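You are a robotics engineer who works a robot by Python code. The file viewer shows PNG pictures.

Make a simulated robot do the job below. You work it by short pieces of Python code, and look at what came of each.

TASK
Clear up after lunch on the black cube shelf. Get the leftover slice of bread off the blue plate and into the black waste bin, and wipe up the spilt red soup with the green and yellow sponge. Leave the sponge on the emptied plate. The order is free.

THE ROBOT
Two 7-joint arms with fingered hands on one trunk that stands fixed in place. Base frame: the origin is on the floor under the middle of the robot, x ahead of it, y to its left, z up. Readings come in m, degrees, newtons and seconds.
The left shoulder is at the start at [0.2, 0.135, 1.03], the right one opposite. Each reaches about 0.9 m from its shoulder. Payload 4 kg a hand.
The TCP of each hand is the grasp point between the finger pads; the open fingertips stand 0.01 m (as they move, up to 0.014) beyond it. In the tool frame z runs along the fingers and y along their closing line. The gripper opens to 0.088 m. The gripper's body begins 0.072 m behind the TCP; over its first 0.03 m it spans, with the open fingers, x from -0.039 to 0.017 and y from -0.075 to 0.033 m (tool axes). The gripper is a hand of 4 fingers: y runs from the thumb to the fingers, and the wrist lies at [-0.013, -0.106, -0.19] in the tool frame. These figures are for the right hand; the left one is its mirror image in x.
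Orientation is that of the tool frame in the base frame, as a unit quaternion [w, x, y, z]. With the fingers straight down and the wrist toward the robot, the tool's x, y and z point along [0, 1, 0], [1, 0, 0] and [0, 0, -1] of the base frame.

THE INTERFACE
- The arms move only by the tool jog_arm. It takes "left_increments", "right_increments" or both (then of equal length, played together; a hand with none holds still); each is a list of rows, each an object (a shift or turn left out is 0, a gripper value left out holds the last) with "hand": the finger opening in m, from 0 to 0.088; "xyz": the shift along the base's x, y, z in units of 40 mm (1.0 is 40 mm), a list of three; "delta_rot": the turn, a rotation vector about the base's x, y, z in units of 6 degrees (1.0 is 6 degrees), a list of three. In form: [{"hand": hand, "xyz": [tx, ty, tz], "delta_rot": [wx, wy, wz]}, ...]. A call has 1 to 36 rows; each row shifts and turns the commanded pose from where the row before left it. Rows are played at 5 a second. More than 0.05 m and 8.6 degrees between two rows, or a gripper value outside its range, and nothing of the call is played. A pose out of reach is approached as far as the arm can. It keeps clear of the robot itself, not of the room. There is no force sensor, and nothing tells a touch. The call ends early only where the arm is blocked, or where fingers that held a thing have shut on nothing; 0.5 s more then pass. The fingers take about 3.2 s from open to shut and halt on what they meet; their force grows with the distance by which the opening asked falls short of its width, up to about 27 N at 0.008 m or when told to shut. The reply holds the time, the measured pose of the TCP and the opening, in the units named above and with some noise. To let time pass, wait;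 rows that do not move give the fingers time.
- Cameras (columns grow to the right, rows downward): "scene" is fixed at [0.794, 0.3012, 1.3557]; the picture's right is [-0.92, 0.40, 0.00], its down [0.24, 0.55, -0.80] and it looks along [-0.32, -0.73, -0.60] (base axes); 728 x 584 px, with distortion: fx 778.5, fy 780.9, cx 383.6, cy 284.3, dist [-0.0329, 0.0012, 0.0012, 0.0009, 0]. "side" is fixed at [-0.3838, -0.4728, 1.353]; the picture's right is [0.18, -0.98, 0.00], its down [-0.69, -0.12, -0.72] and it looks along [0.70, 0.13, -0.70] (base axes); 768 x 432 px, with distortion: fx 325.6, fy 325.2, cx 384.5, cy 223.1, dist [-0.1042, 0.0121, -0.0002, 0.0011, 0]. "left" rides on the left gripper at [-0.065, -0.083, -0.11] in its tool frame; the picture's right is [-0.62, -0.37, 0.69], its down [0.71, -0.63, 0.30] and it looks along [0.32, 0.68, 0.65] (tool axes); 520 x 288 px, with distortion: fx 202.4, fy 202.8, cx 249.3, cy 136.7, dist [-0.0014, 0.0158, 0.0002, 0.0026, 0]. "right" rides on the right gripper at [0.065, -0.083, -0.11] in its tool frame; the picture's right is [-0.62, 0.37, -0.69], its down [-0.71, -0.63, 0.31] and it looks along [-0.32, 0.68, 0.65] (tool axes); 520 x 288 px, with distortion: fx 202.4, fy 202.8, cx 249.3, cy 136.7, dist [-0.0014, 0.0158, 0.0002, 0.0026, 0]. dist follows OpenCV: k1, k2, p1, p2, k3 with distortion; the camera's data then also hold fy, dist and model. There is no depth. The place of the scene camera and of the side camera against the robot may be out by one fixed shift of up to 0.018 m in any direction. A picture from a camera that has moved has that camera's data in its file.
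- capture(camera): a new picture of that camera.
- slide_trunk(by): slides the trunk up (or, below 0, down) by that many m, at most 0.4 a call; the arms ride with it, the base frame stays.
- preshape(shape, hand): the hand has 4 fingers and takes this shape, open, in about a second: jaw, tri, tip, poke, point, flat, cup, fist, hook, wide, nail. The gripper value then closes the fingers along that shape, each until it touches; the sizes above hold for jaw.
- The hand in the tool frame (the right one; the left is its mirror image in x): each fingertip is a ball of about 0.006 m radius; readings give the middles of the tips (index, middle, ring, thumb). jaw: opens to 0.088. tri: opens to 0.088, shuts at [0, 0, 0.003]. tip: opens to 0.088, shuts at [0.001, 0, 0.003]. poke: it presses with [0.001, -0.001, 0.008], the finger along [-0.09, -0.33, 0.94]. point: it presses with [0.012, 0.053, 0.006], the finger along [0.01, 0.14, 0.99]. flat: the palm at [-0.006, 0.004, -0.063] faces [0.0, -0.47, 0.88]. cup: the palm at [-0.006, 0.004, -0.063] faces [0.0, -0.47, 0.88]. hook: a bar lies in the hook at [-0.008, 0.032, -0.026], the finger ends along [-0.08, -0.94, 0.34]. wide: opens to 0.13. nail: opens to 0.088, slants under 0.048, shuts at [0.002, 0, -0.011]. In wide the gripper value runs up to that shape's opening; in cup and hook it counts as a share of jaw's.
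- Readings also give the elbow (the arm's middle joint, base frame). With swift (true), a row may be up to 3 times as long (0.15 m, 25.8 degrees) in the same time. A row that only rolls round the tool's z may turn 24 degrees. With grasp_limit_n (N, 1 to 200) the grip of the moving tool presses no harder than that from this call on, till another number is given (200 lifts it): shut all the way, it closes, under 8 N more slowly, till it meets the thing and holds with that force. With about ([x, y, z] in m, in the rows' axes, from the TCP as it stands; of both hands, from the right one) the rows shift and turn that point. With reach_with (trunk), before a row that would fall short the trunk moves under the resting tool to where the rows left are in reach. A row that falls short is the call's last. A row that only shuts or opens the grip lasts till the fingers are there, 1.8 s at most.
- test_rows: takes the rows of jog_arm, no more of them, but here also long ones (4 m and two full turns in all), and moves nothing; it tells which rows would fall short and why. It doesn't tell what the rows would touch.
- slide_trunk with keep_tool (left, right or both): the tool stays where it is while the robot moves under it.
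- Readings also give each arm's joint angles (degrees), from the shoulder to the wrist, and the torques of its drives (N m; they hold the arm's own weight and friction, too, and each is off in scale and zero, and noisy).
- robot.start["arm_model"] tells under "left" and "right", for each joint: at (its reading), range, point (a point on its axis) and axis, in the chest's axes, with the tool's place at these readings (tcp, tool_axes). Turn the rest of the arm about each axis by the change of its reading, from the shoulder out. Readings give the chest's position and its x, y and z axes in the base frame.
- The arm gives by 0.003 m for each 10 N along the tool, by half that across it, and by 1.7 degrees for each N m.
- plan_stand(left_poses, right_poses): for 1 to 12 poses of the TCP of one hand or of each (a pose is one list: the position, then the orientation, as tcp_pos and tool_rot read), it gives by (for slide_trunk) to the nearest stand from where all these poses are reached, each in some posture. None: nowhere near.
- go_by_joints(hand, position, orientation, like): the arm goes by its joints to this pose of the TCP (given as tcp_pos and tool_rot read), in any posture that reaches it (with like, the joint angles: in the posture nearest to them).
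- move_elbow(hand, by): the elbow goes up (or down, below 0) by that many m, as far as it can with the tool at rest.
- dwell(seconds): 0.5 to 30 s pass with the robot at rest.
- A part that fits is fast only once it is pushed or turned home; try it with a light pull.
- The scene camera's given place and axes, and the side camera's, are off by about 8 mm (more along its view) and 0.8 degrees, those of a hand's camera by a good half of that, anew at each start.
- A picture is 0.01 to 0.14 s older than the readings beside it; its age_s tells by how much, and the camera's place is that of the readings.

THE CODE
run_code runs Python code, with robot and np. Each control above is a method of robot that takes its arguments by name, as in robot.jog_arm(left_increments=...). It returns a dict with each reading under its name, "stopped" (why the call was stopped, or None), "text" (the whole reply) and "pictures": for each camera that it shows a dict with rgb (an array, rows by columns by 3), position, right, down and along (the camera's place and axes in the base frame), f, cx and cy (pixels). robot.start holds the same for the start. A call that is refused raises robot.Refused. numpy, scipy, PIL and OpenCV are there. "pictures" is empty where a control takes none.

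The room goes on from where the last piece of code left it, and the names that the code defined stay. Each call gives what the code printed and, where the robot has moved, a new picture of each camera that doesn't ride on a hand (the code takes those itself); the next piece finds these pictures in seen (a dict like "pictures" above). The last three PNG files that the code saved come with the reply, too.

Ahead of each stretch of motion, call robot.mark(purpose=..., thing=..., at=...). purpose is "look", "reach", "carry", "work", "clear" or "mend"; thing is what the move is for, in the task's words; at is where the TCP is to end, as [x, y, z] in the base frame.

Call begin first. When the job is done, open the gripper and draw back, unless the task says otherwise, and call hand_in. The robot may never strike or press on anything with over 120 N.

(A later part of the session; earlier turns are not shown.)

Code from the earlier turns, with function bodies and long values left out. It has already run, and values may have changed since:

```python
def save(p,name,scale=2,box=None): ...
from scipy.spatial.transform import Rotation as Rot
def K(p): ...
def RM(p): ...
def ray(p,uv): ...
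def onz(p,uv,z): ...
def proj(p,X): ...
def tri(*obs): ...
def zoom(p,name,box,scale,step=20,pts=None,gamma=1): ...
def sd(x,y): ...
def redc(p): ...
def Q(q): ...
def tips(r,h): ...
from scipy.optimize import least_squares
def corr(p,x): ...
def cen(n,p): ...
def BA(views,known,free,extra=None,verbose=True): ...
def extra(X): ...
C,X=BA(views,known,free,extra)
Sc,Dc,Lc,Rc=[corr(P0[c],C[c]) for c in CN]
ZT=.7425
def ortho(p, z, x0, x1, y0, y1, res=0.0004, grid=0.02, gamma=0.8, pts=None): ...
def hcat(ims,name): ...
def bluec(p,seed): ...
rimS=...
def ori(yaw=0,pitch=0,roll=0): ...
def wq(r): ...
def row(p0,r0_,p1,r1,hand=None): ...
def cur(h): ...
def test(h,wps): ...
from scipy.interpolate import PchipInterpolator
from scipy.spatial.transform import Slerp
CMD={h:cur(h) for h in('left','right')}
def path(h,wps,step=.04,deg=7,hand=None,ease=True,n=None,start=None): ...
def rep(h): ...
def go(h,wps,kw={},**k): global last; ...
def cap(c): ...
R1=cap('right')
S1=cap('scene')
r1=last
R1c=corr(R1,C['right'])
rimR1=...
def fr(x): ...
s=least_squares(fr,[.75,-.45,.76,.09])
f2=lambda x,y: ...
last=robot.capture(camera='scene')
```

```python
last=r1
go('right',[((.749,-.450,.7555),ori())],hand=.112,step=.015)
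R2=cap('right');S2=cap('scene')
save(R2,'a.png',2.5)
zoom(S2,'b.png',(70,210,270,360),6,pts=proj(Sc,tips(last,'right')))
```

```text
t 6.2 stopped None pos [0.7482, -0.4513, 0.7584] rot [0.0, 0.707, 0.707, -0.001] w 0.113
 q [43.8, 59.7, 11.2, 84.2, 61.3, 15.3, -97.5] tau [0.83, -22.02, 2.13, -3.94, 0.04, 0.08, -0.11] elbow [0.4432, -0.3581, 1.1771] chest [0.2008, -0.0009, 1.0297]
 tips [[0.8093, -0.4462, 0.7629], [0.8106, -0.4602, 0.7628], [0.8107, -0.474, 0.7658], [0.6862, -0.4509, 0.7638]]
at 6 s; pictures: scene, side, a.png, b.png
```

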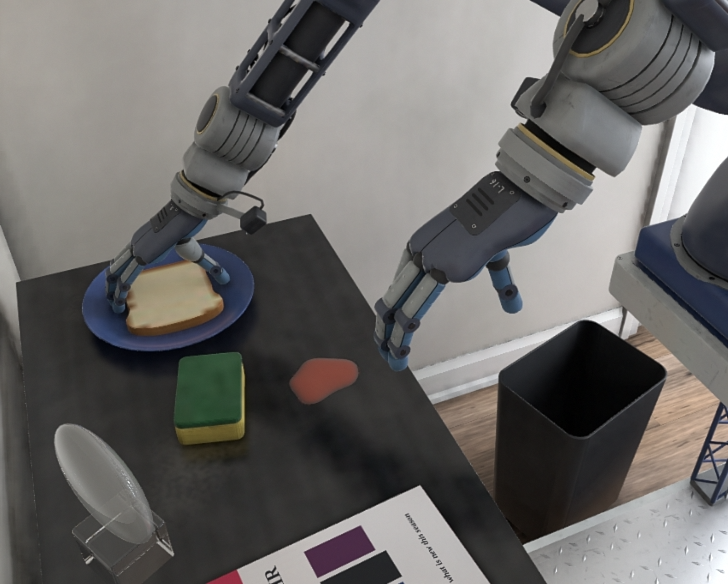

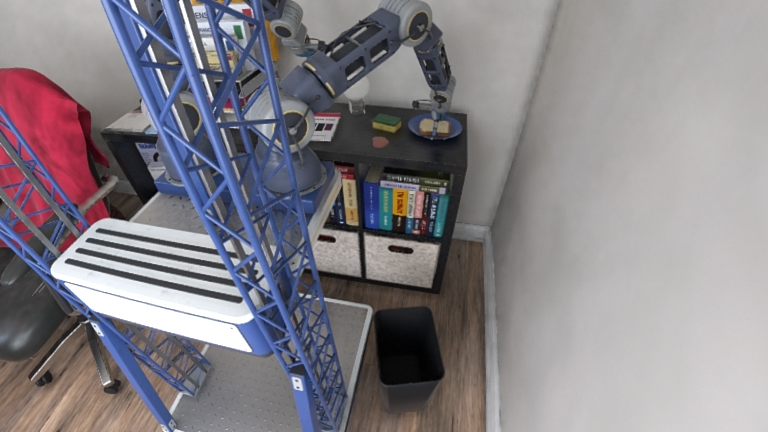

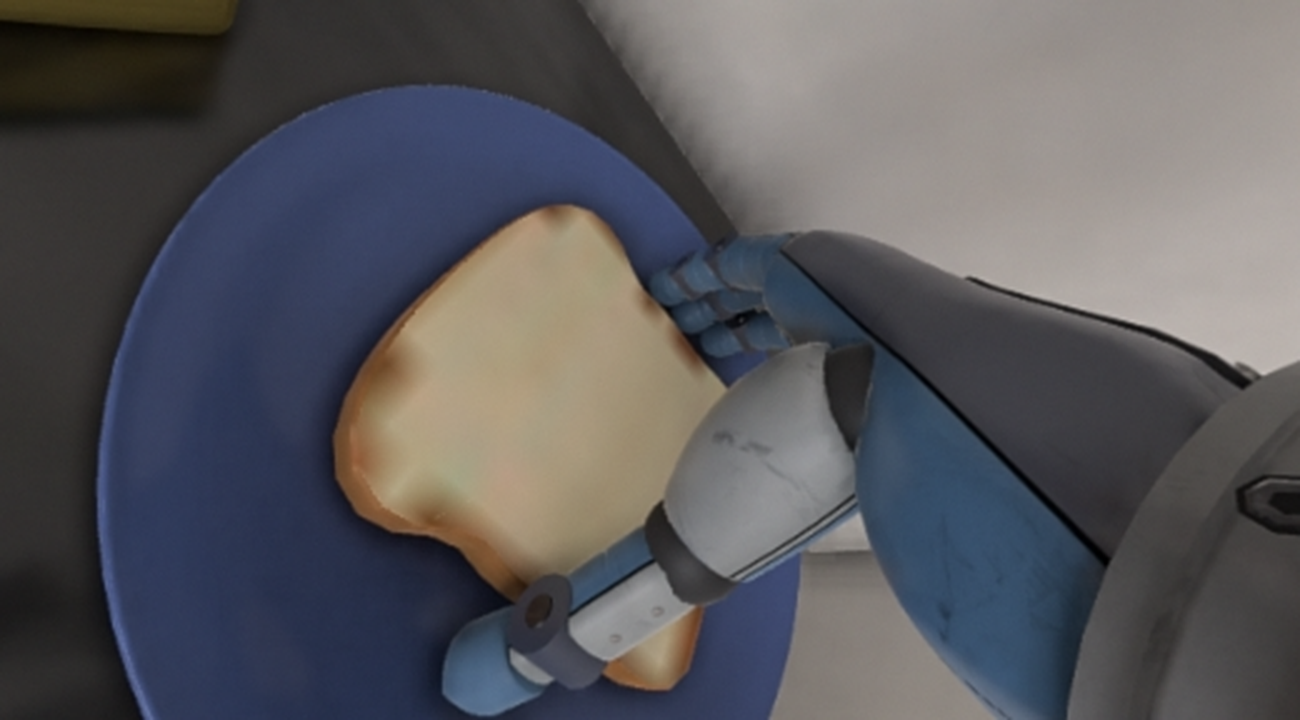

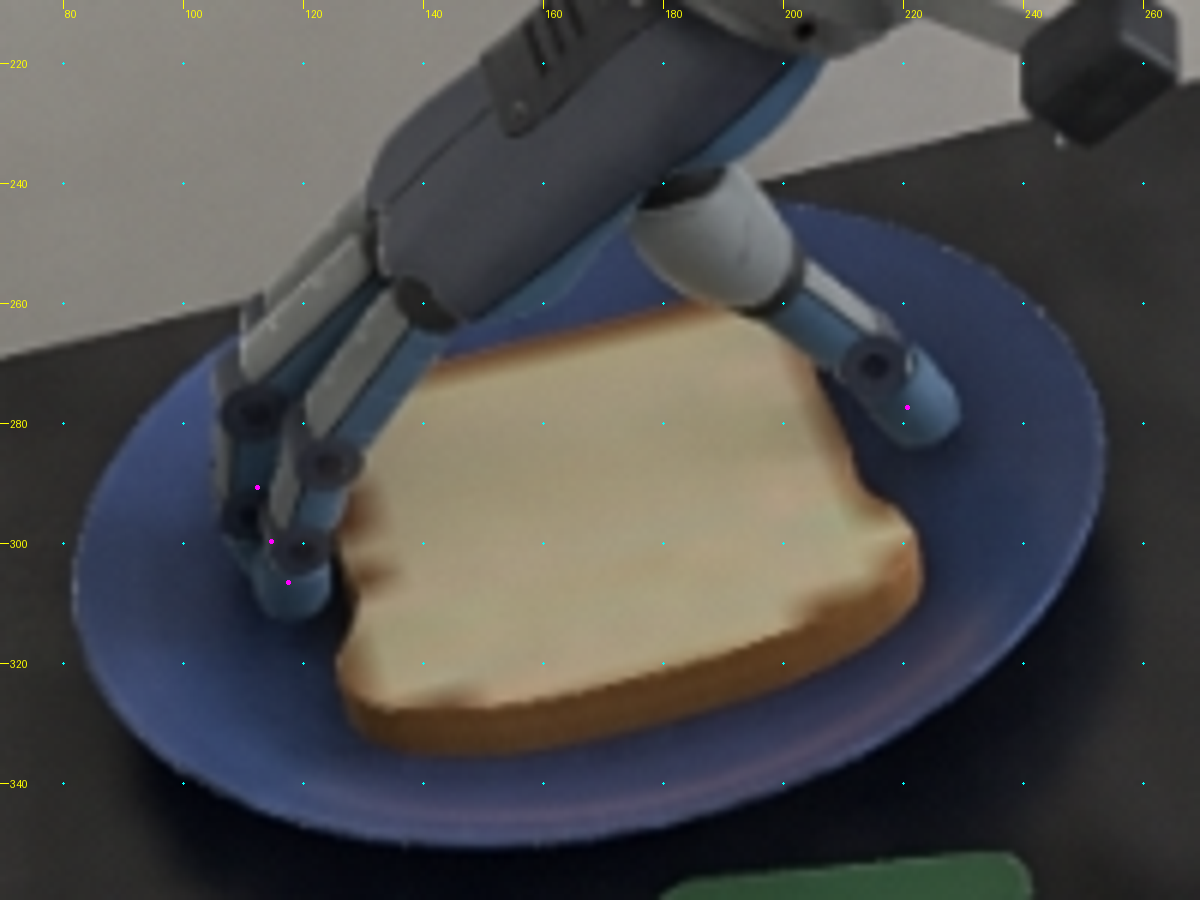

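```python
last=robot.jog_arm(right_increments=[{'xyz':[.0005/.04,0,-.0038/.04],'hand':.108},{'hand':.102},{'hand':.08},{'hand':.08}],grasp_limit_n=8)
rep('right');print(last['right_fingertips'])
R2=cap('right');S2=cap('scene')
save(R2,'a.png',2.5)
zoom(S2,'b.png',(70,210,270,360),6,pts=proj(Sc,tips(last,'right')))
```

```text
t 8.1 stopped None pos [0.7481, -0.4503, 0.7564] rot [0.0, 0.707, 0.707, 0.0] w 0.0976
 q [43.9, 60.1, 11.6, 83.9, 61.3, 15.0, -97.8] tau [0.92, -18.94, 1.48, -2.34, -0.08, -0.03, -0.13] elbow [0.4416, -0.3609, 1.1774] chest [0.2006, -0.0008, 1.0298]
 tips [[0.7984, -0.4452, 0.7567], [0.8051, -0.4596, 0.7566], [0.7983, -0.4734, 0.7564], [0.6982, -0.4508, 0.7557]]
[[0.0051, 0.0503, -0.0003], [-0.0093, 0.057, -0.0002], [-0.0231, 0.0502, 0.0], [-0.0005, -0.0499, 0.0007]]
at 8 s; pictures: scene, side, a.png, b.png
```

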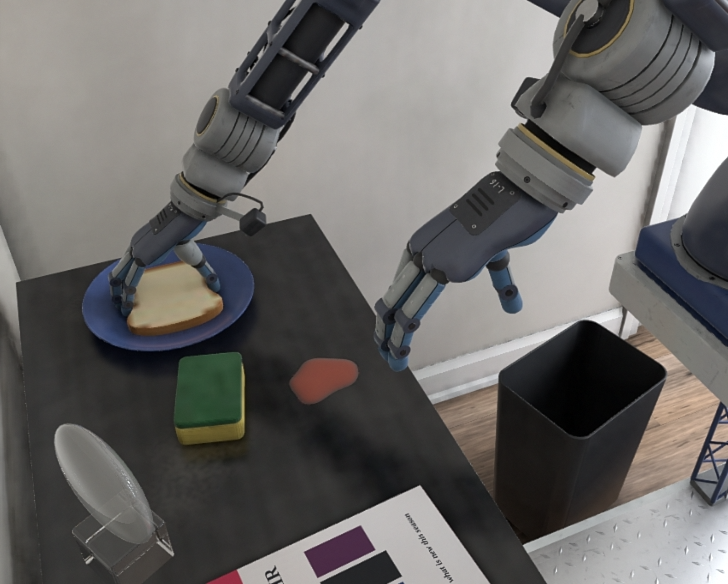

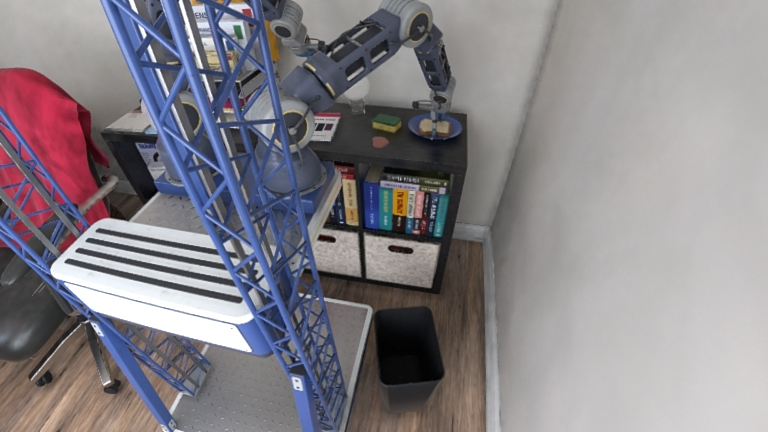

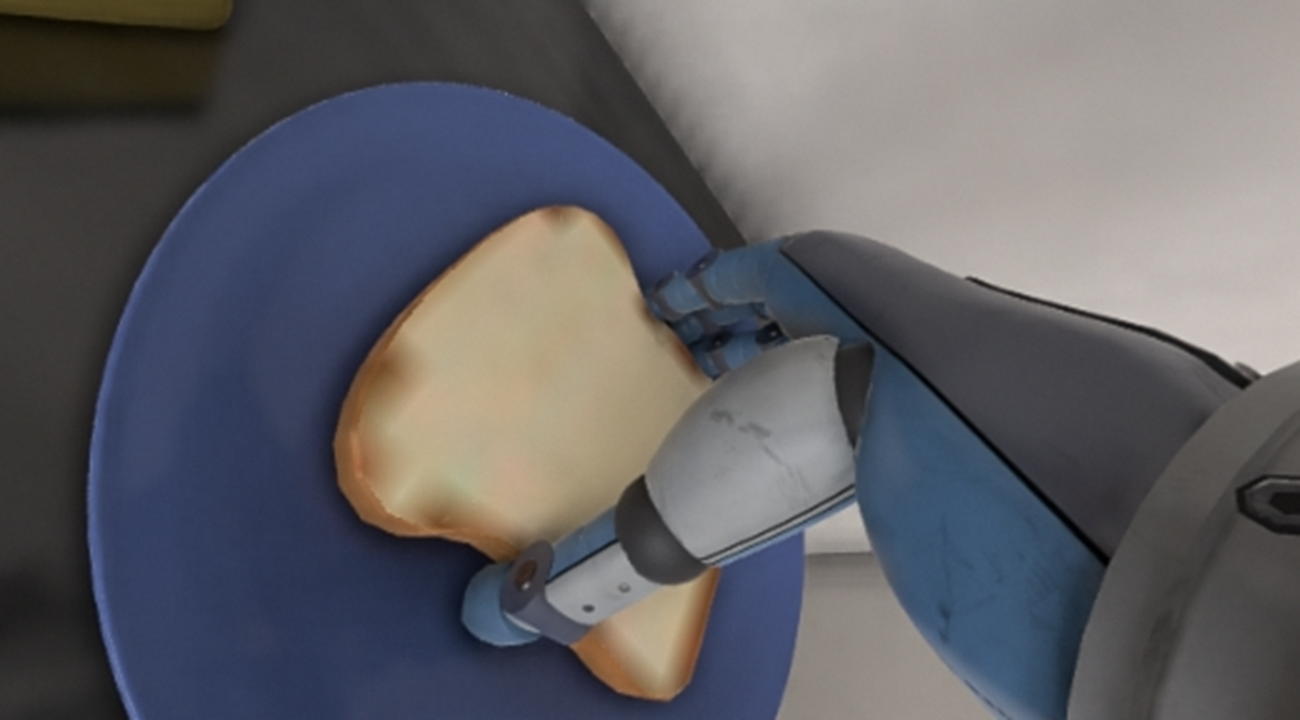

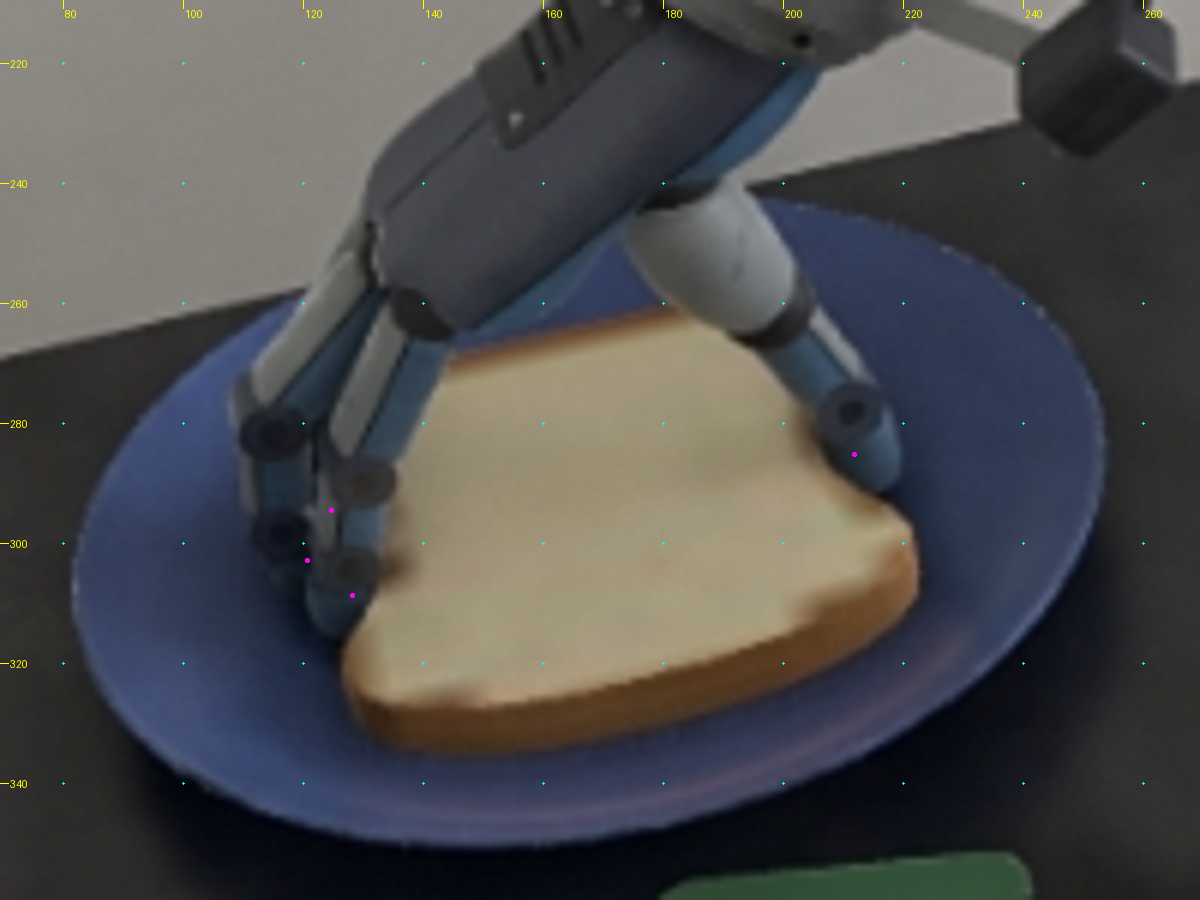

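```python
robot.mark(purpose='carry',thing='slice of bread',at=[.087,-.456,.36])
CMD['right']=(cur('right')[0],ori())
go('right',[((.748,-.450,.785),ori()),((.738,-.451,.82),ori())],step=.015)
print(last['right_fingertips'])
R2=cap('right');S2=cap('scene')
save(R2,'a.png',2.5)
zoom(S2,'b.png',(70,180,270,360),5,pts=proj(Sc,tips(last,'right')))
```

```text
t 10.1 stopped None pos [0.7377, -0.451, 0.8186] rot [0.0, 0.707, 0.707, -0.001] w 0.0803
 q [40.7, 51.3, 5.1, 87.9, 60.3, 20.9, -92.2] tau [0.63, -21.16, 1.02, -4.65, 0.09, 0.09, -0.05] elbow [0.4342, -0.3352, 1.2298] chest [0.2008, -0.0009, 1.0302]
 tips [[0.7809, -0.4457, 0.8143], [0.7825, -0.4606, 0.8153], [0.7837, -0.4746, 0.8176], [0.6914, -0.4501, 0.8166]]
[[0.0053, 0.0432, 0.0042], [-0.0096, 0.0448, 0.0033], [-0.0236, 0.046, 0.001], [0.0009, -0.0463, 0.0021]]
at 10 s; pictures: scene, side, a.png, b.png
```

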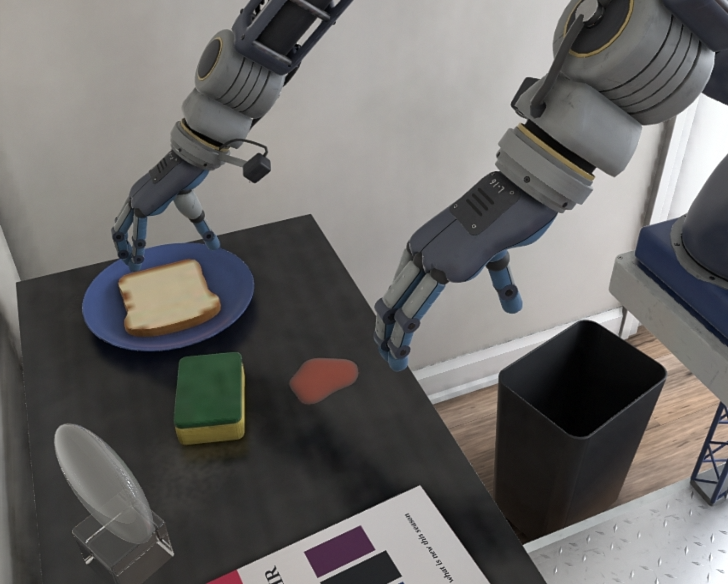

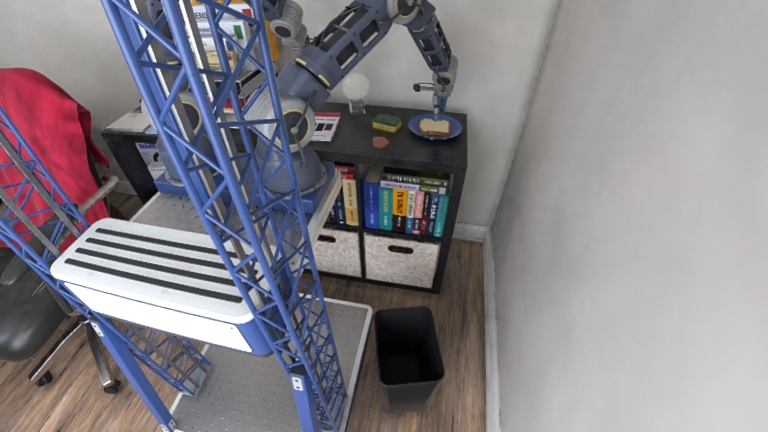

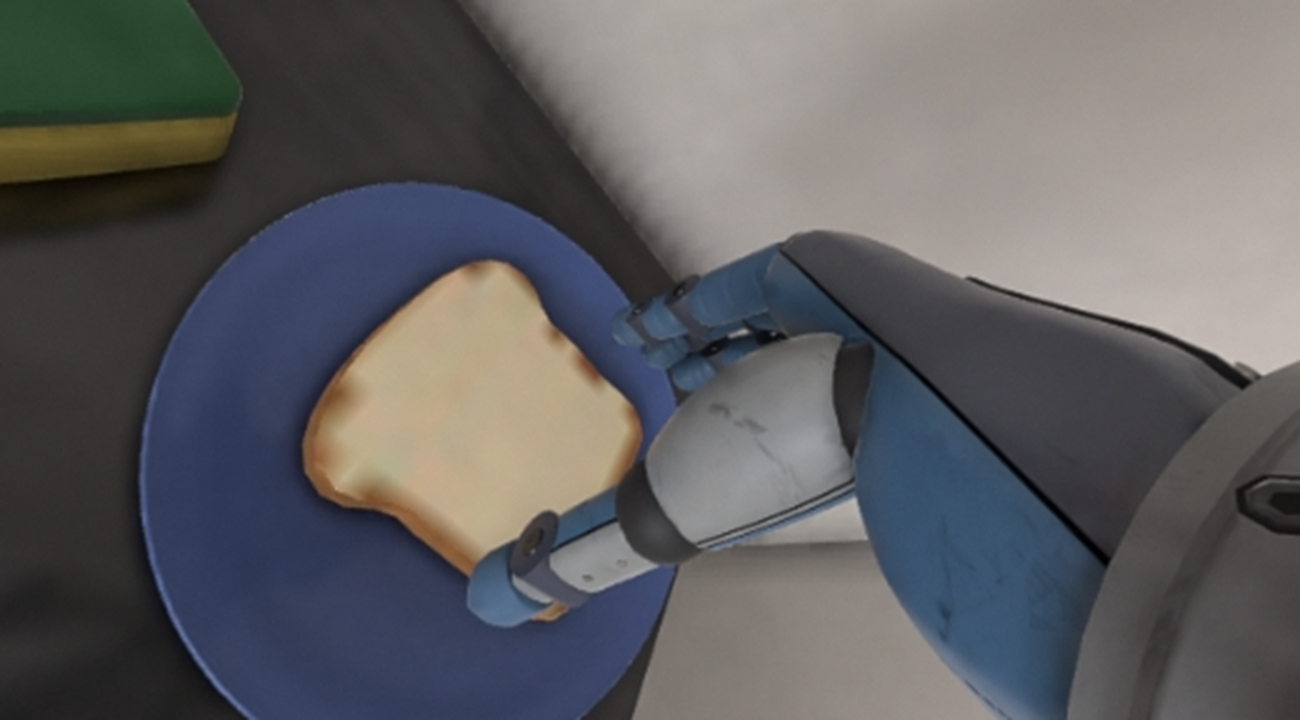

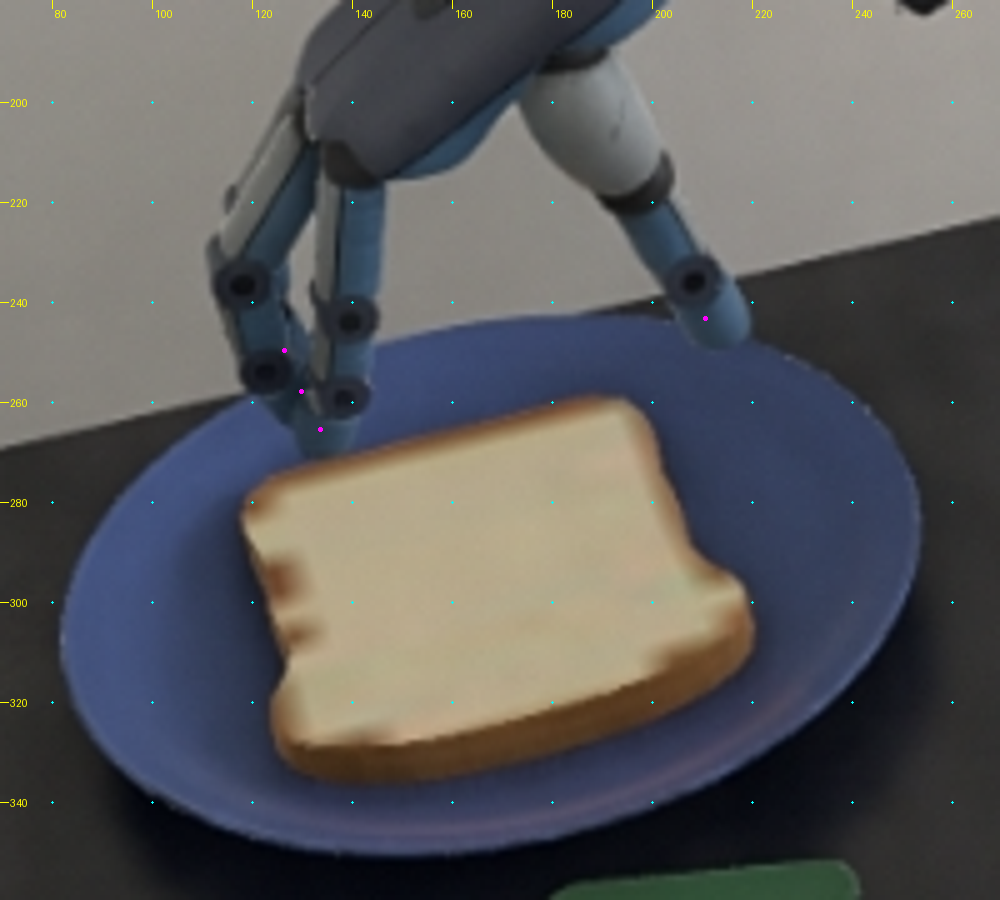

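```python
R2c=corr(R2,C['right']);S2c=corr(S2,C['scene'])
hcat([ortho(p,.763,.63,.87,-.57,-.33) for p in (S2c,R2c)],'a.png')
print('thumb joint',tri((S2c,(208.3,236)),(R2c,f2(533,541))))
print('thumb tip',tri((S2c,(213,244)),(R2c,f2(503,592))))
print('index joint',tri((S2c,(138.3,259)),(R2c,f2(640,311))))
print('index tip',tri((S2c,(134,266)),(R2c,f2(630,328))))
```

```text
thumb joint (array([ 0.6939, -0.4423,  0.8327]), array([0.0003, 0.0003]))
thumb tip (array([ 0.6888, -0.4525,  0.8132]), array([0.0003, 0.0003]))
index joint (array([ 0.7746, -0.4398,  0.8261]), array([0.0006, 0.0006]))
index tip (array([ 0.7806, -0.4465,  0.813 ]), array([0.0002, 0.0002]))
at 10 s; pictures: a.png
```

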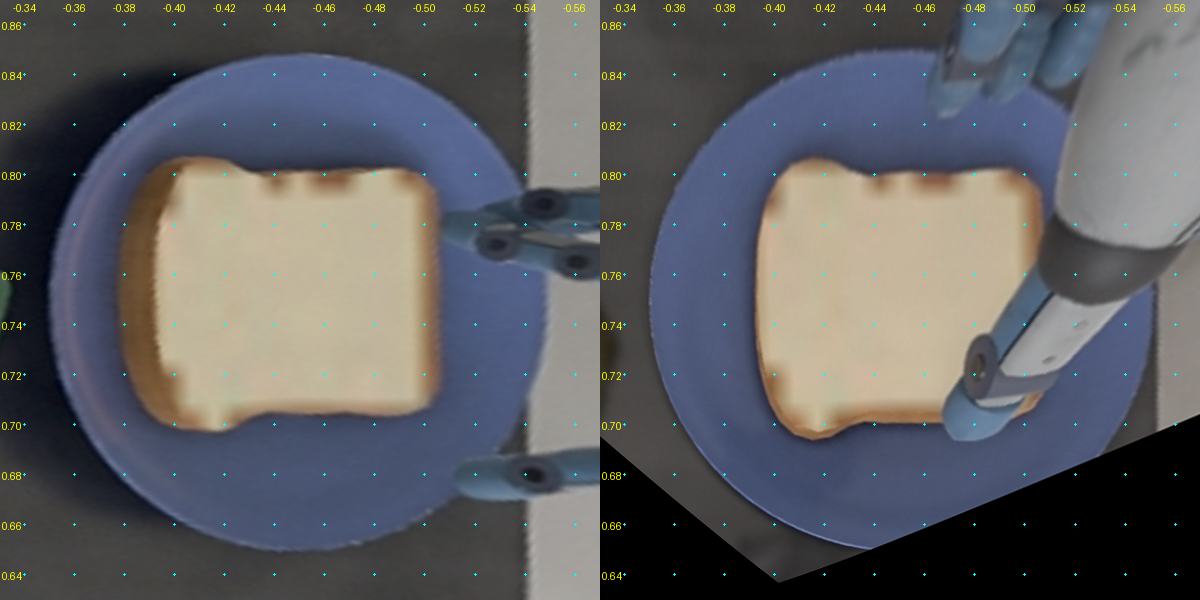

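```python
def go(h,wps,kw={},pre=[],post=[],**k):
    global last
    rows,end=path(h,wps,start=cur(h),**k)
    last=robot.jog_arm(**{h+'_increments':pre+rows+post},**kw)
    if last['stopped']: print(last['text'])
    rep(h)
def look(box=(70,210,270,360),sc=6):
    global R2,S2,R2c,S2c
    R2=cap('right');S2=cap('scene');R2c=corr(R2,C['right']);S2c=corr(S2,C['scene'])
    print(last['right_fingertips'])
    save(R2,'a.png',2.5);zoom(S2,'b.png',box,sc,pts=proj(Sc,tips(last,'right')),gamma=.8)
robot.mark(purpose='mend',thing='slice of bread',at=[.752,-.447,.757])
G=ori(0,-1.2,1.5)
go('right',[((.750,-.448,.79),G),((.752,-.447,.7555),G)],hand=.112,step=.012)
print(last['right_fingertips'])
look()
```

```text
t 12.1 stopped None pos [0.7518, -0.4477, 0.7556] rot [-0.004, 0.706, 0.708, 0.02] w 0.1065
 q [45.0, 61.0, 12.6, 83.3, 63.5, 16.3, -99.8] tau [0.97, -22.62, 2.7, -4.16, -0.01, 0.19, -0.06] elbow [0.4427, -0.3639, 1.1724] chest [0.2008, -0.0009, 1.0302]
 tips [[0.8127, -0.4427, 0.76], [0.8142, -0.4562, 0.7604], [0.8136, -0.4712, 0.7639], [0.6896, -0.4479, 0.7599]]
[[0.005, 0.061, -0.0029], [-0.0085, 0.0625, -0.0037], [-0.0234, 0.0619, -0.0077], [0.0001, -0.0621, -0.0057]]
[[0.005, 0.061, -0.0029], [-0.0085, 0.0625, -0.0037], [-0.0234, 0.0619, -0.0077], [0.0001, -0.0621, -0.0057]]
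at 12 s; pictures: scene, side, a.png, b.png
```

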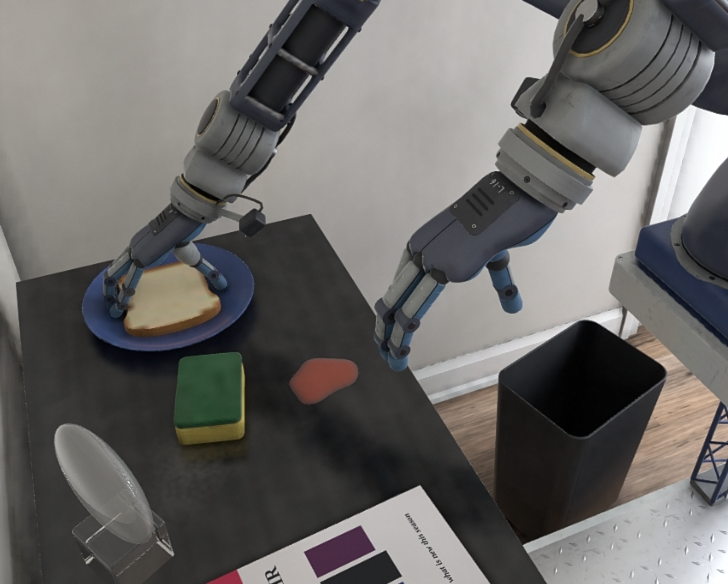

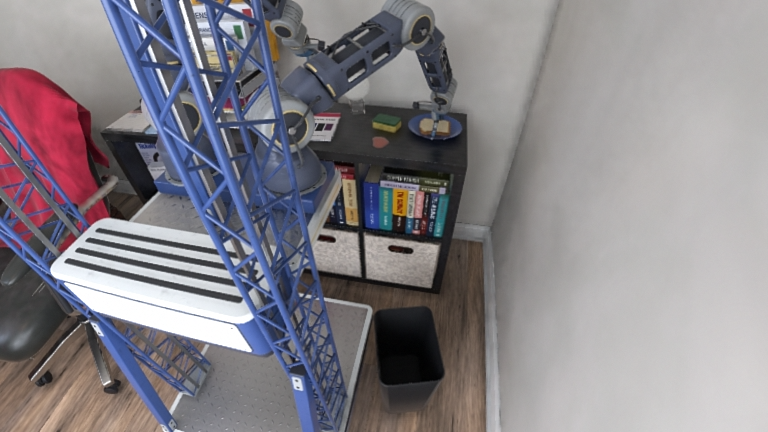

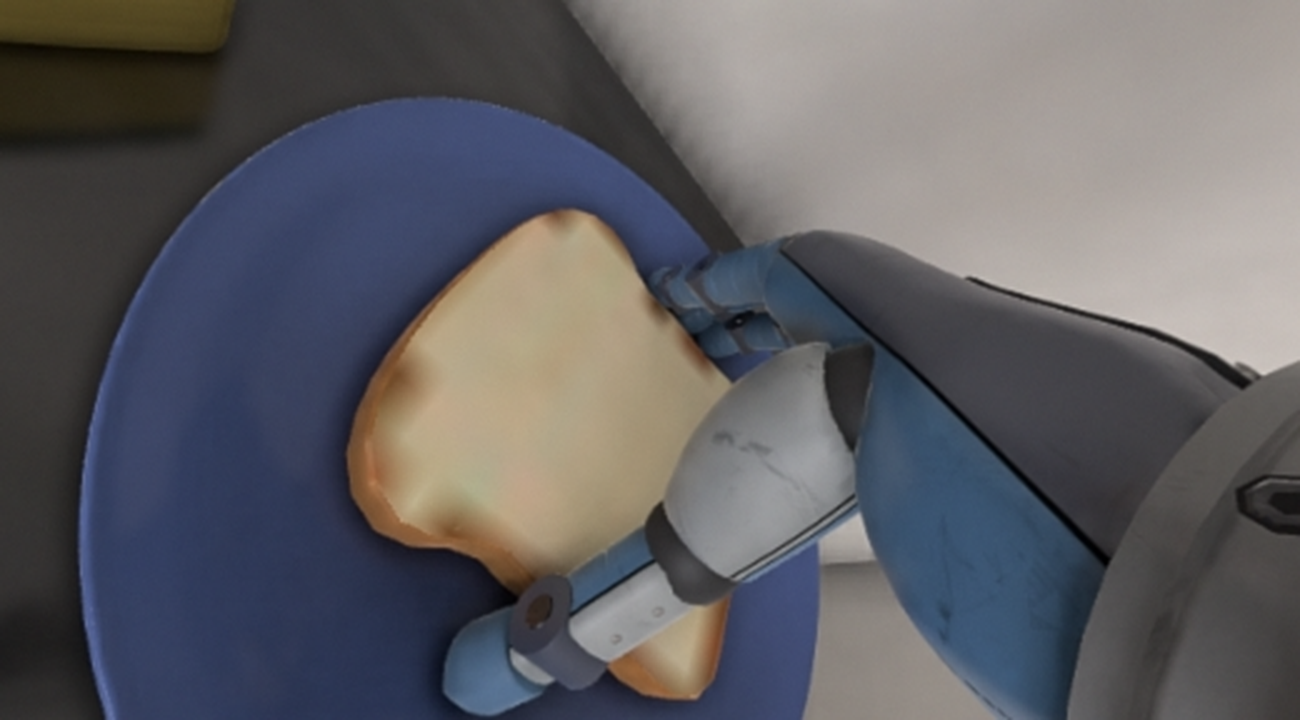

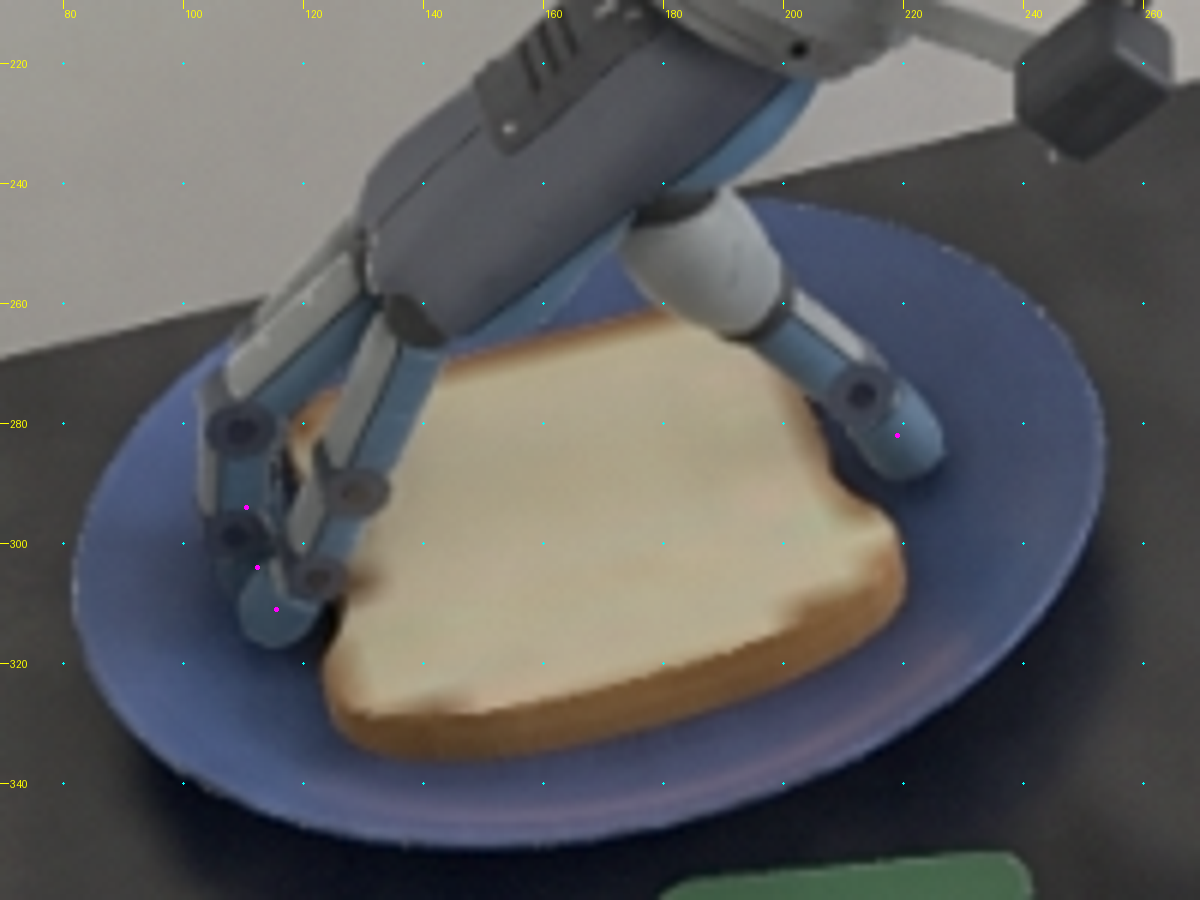

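```python
last=robot.preshape(shape='wide',hand='right');rep('right');look()
```

```text
t 13.0 stopped None pos [0.7518, -0.4476, 0.7558] rot [-0.004, 0.706, 0.708, 0.02] w 0.1292
 q [44.9, 60.9, 12.6, 83.3, 63.5, 16.3, -99.8] tau [0.86, -22.74, 2.42, -4.21, 0.04, 0.18, -0.07] elbow [0.4427, -0.3639, 1.1724] chest [0.2008, -0.0009, 1.0302]
 tips [[0.822, -0.4424, 0.7696], [0.8218, -0.4574, 0.7675], [0.8217, -0.471, 0.7712], [0.6805, -0.4479, 0.7675]]
[[0.0054, 0.0705, -0.012], [-0.0096, 0.0702, -0.0104], [-0.0231, 0.0702, -0.0146], [0.0003, -0.071, -0.0133]]
at 13 s; pictures: scene, side, a.png, b.png
```

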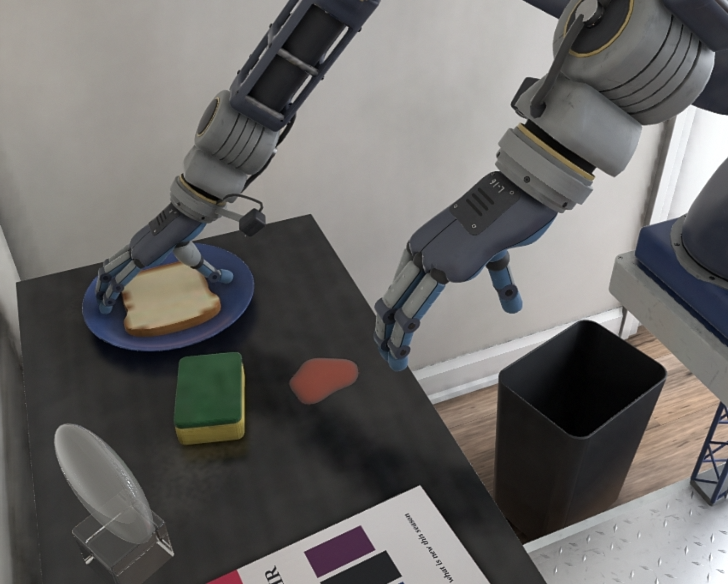

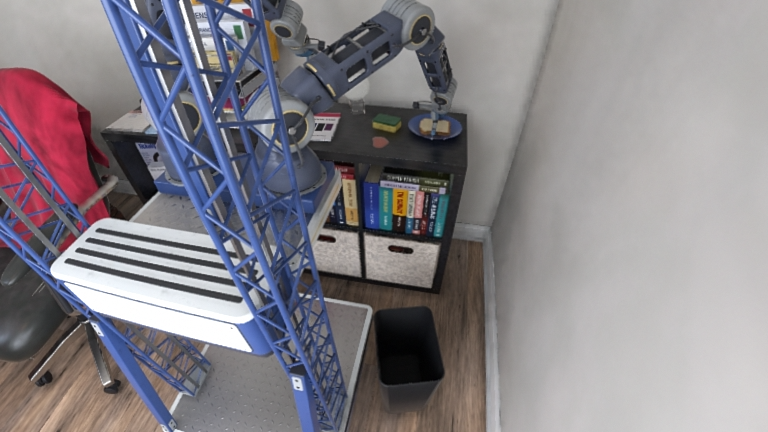

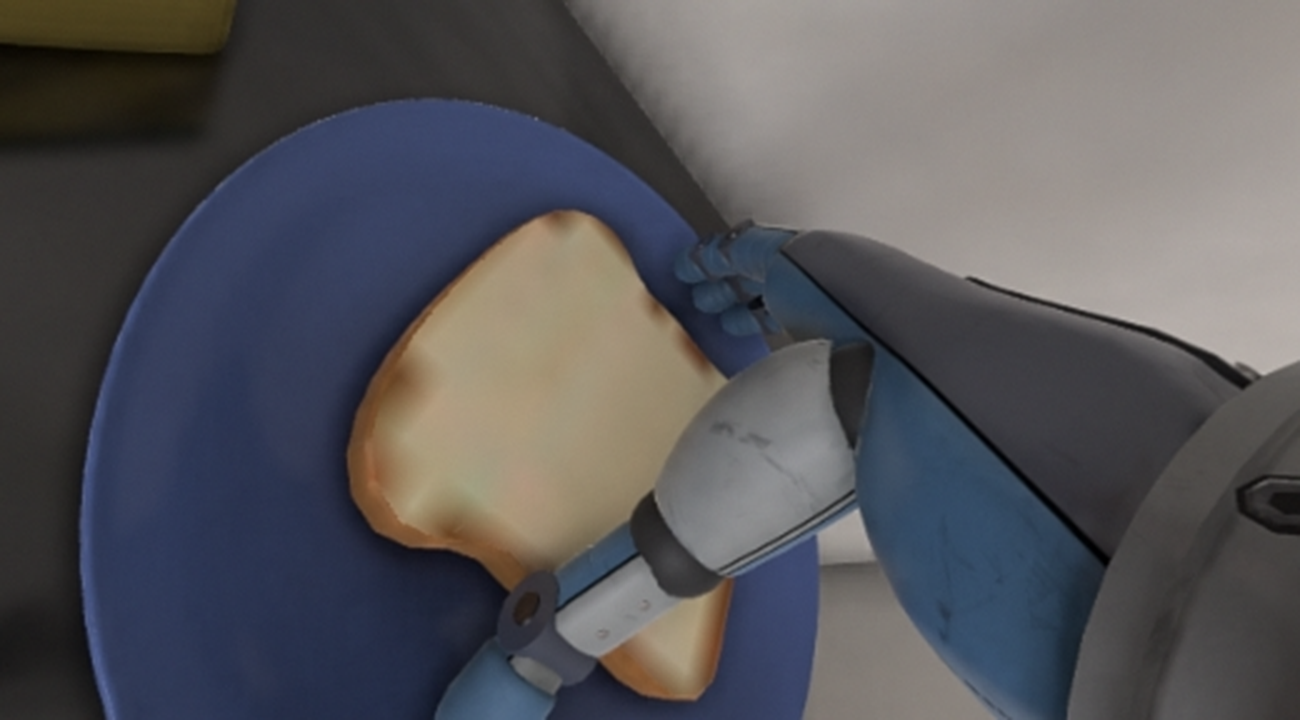

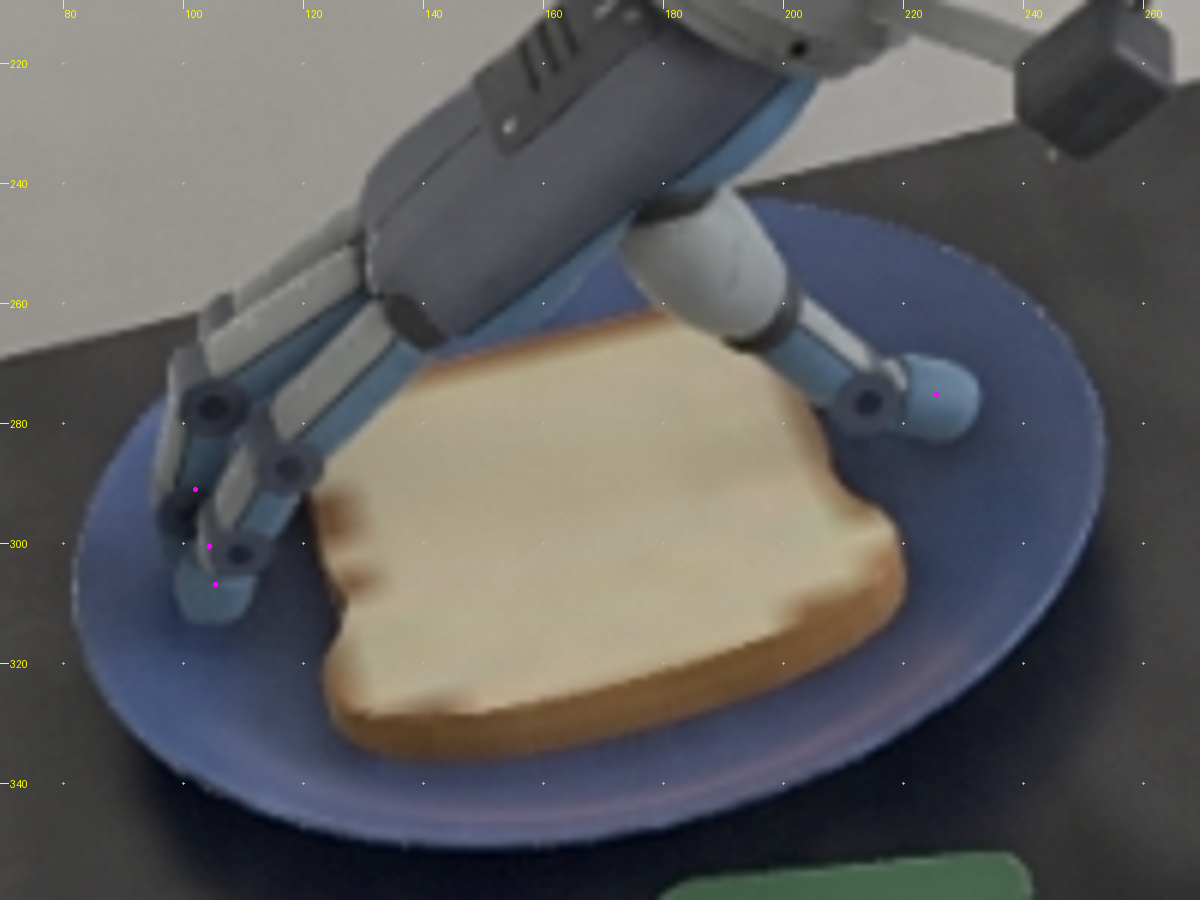

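```python
last=robot.jog_arm(right_increments=[{'xyz':[0,0,.0012/.04],'hand':.11},{'hand':.102},{'hand':.093}],grasp_limit_n=3)
rep('right');look()
```

```text
t 15.1 stopped None pos [0.752, -0.4479, 0.7568] rot [-0.003, 0.706, 0.708, 0.02] w 0.0959
 q [44.9, 60.7, 12.5, 83.4, 63.4, 16.4, -99.6] tau [0.13, -21.62, 1.83, -2.95, 0.01, 0.11, -0.05] elbow [0.4417, -0.3646, 1.1782] chest [0.2007, -0.0009, 1.0302]
 tips [[0.803, -0.4425, 0.7569], [0.8045, -0.4563, 0.7567], [0.8002, -0.4711, 0.7575], [0.6992, -0.448, 0.7558]]
[[0.0052, 0.051, 0.0013], [-0.0086, 0.0525, 0.0011], [-0.0233, 0.0481, -0.0003], [0.0, -0.0528, -0.0003]]
at 15 s; pictures: scene, side, a.png, b.png
```

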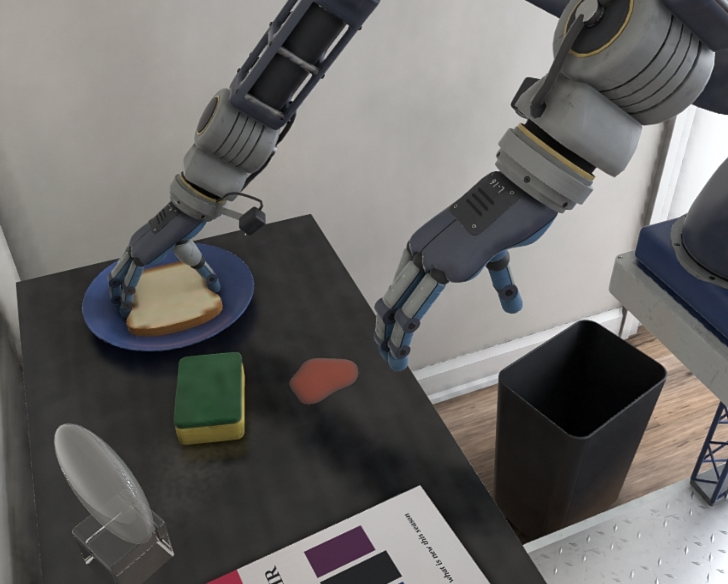

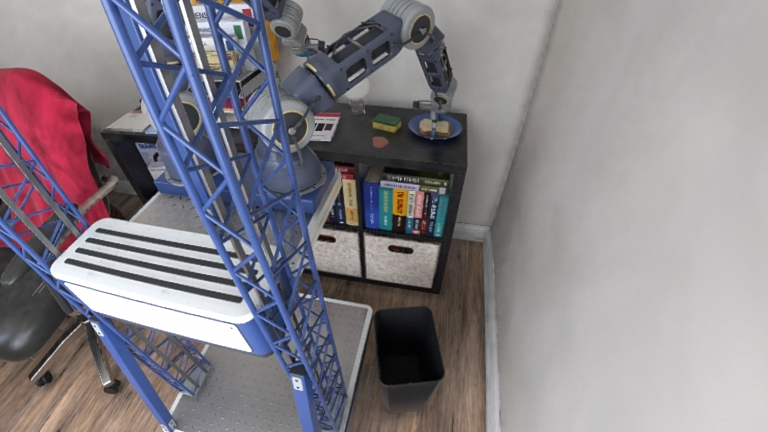

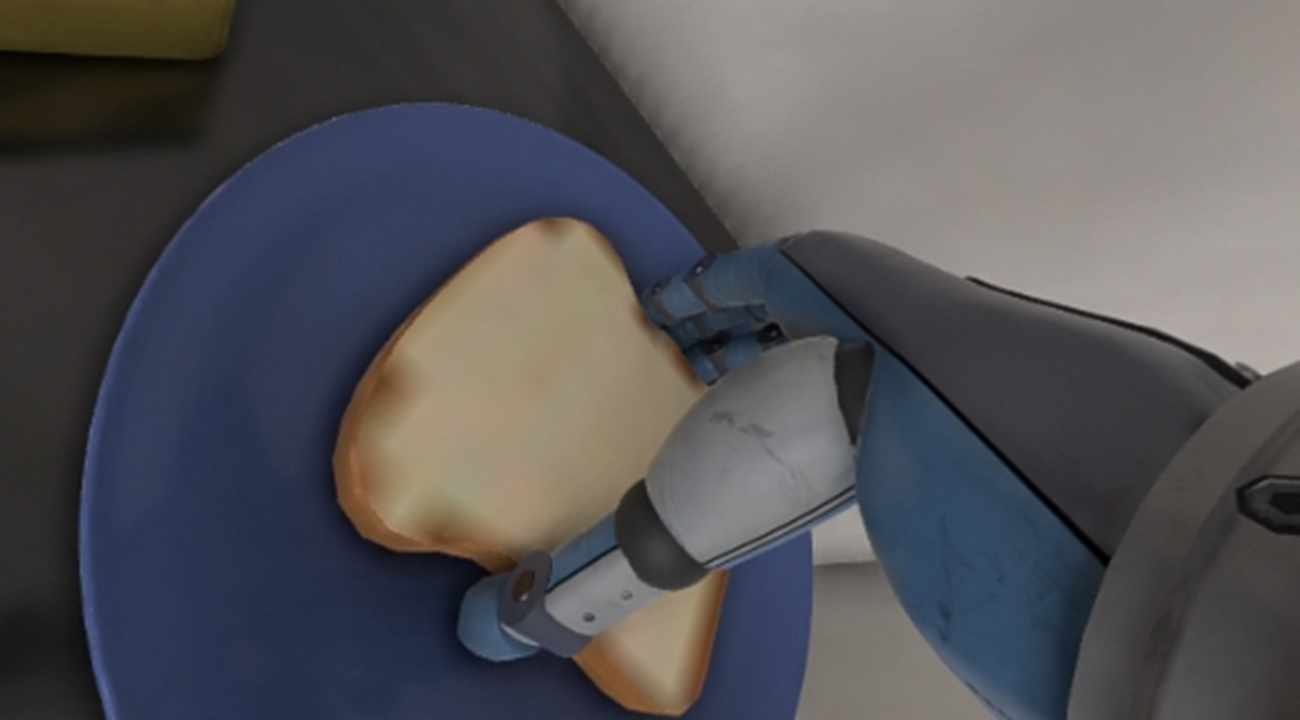

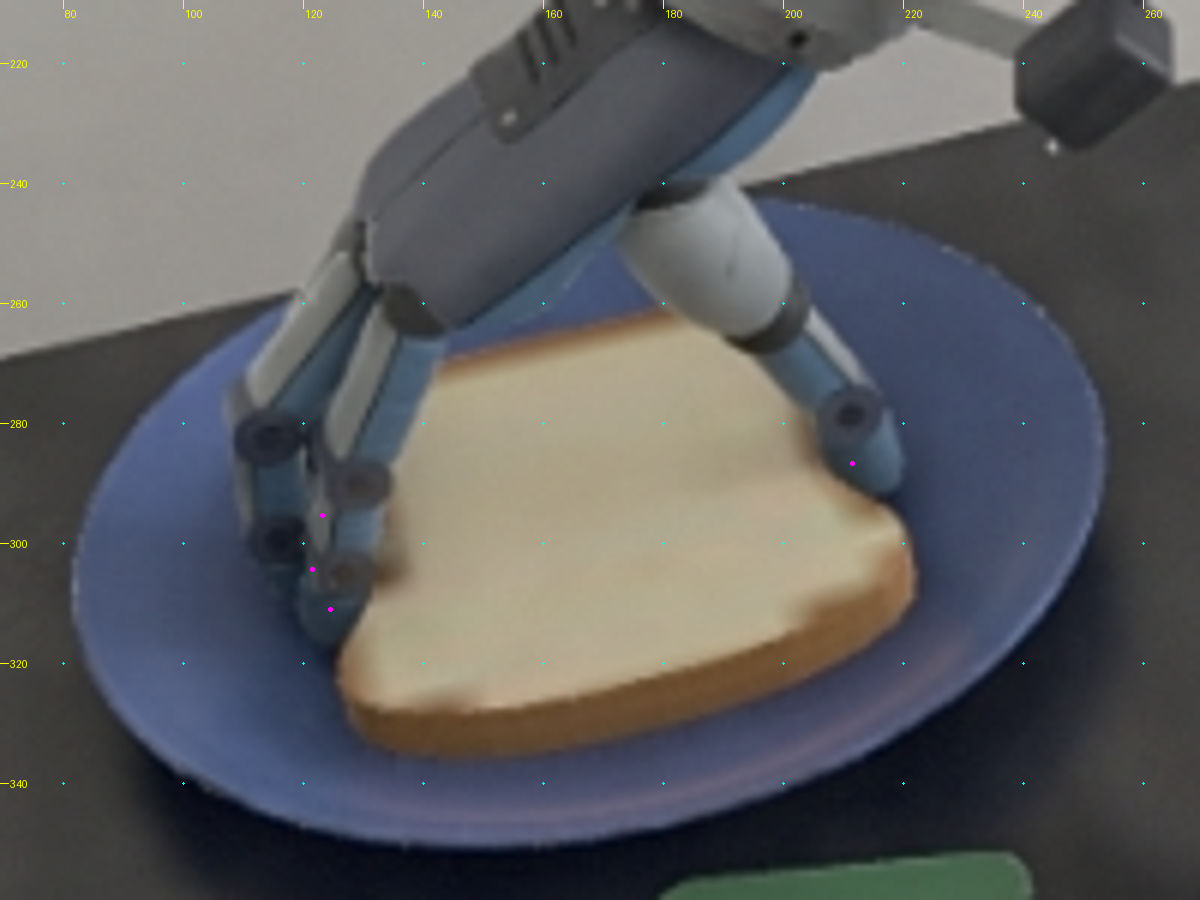

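```python
Rg=R2
robot.mark(purpose='carry',thing='slice of bread',at=[.087,-.456,.36])
last=robot.jog_arm(right_increments=[{'xyz':[0,0,d/.04]} for d in (.002,.003,.004)],grasp_limit_n=2)
rep('right');look()
```

```text
t 15.9 stopped None pos [0.7522, -0.4475, 0.7643] rot [-0.004, 0.707, 0.707, 0.02] w 0.0952
 q [44.4, 59.6, 11.8, 83.9, 63.0, 17.0, -98.4] tau [0.71, -22.84, 1.71, -3.64, 0.0, 0.24, 0.04] elbow [0.4404, -0.3603, 1.1811] chest [0.2008, -0.0009, 1.0302]
 tips [[0.8032, -0.4423, 0.7643], [0.8036, -0.4564, 0.7626], [0.8003, -0.4708, 0.7649], [0.7005, -0.4478, 0.7629]]
[[0.0052, 0.051, 0.0013], [-0.009, 0.0514, 0.0026], [-0.0233, 0.0481, -0.0003], [-0.0003, -0.0517, 0.0002]]
at 16 s; pictures: scene, side, a.png, b.png
```

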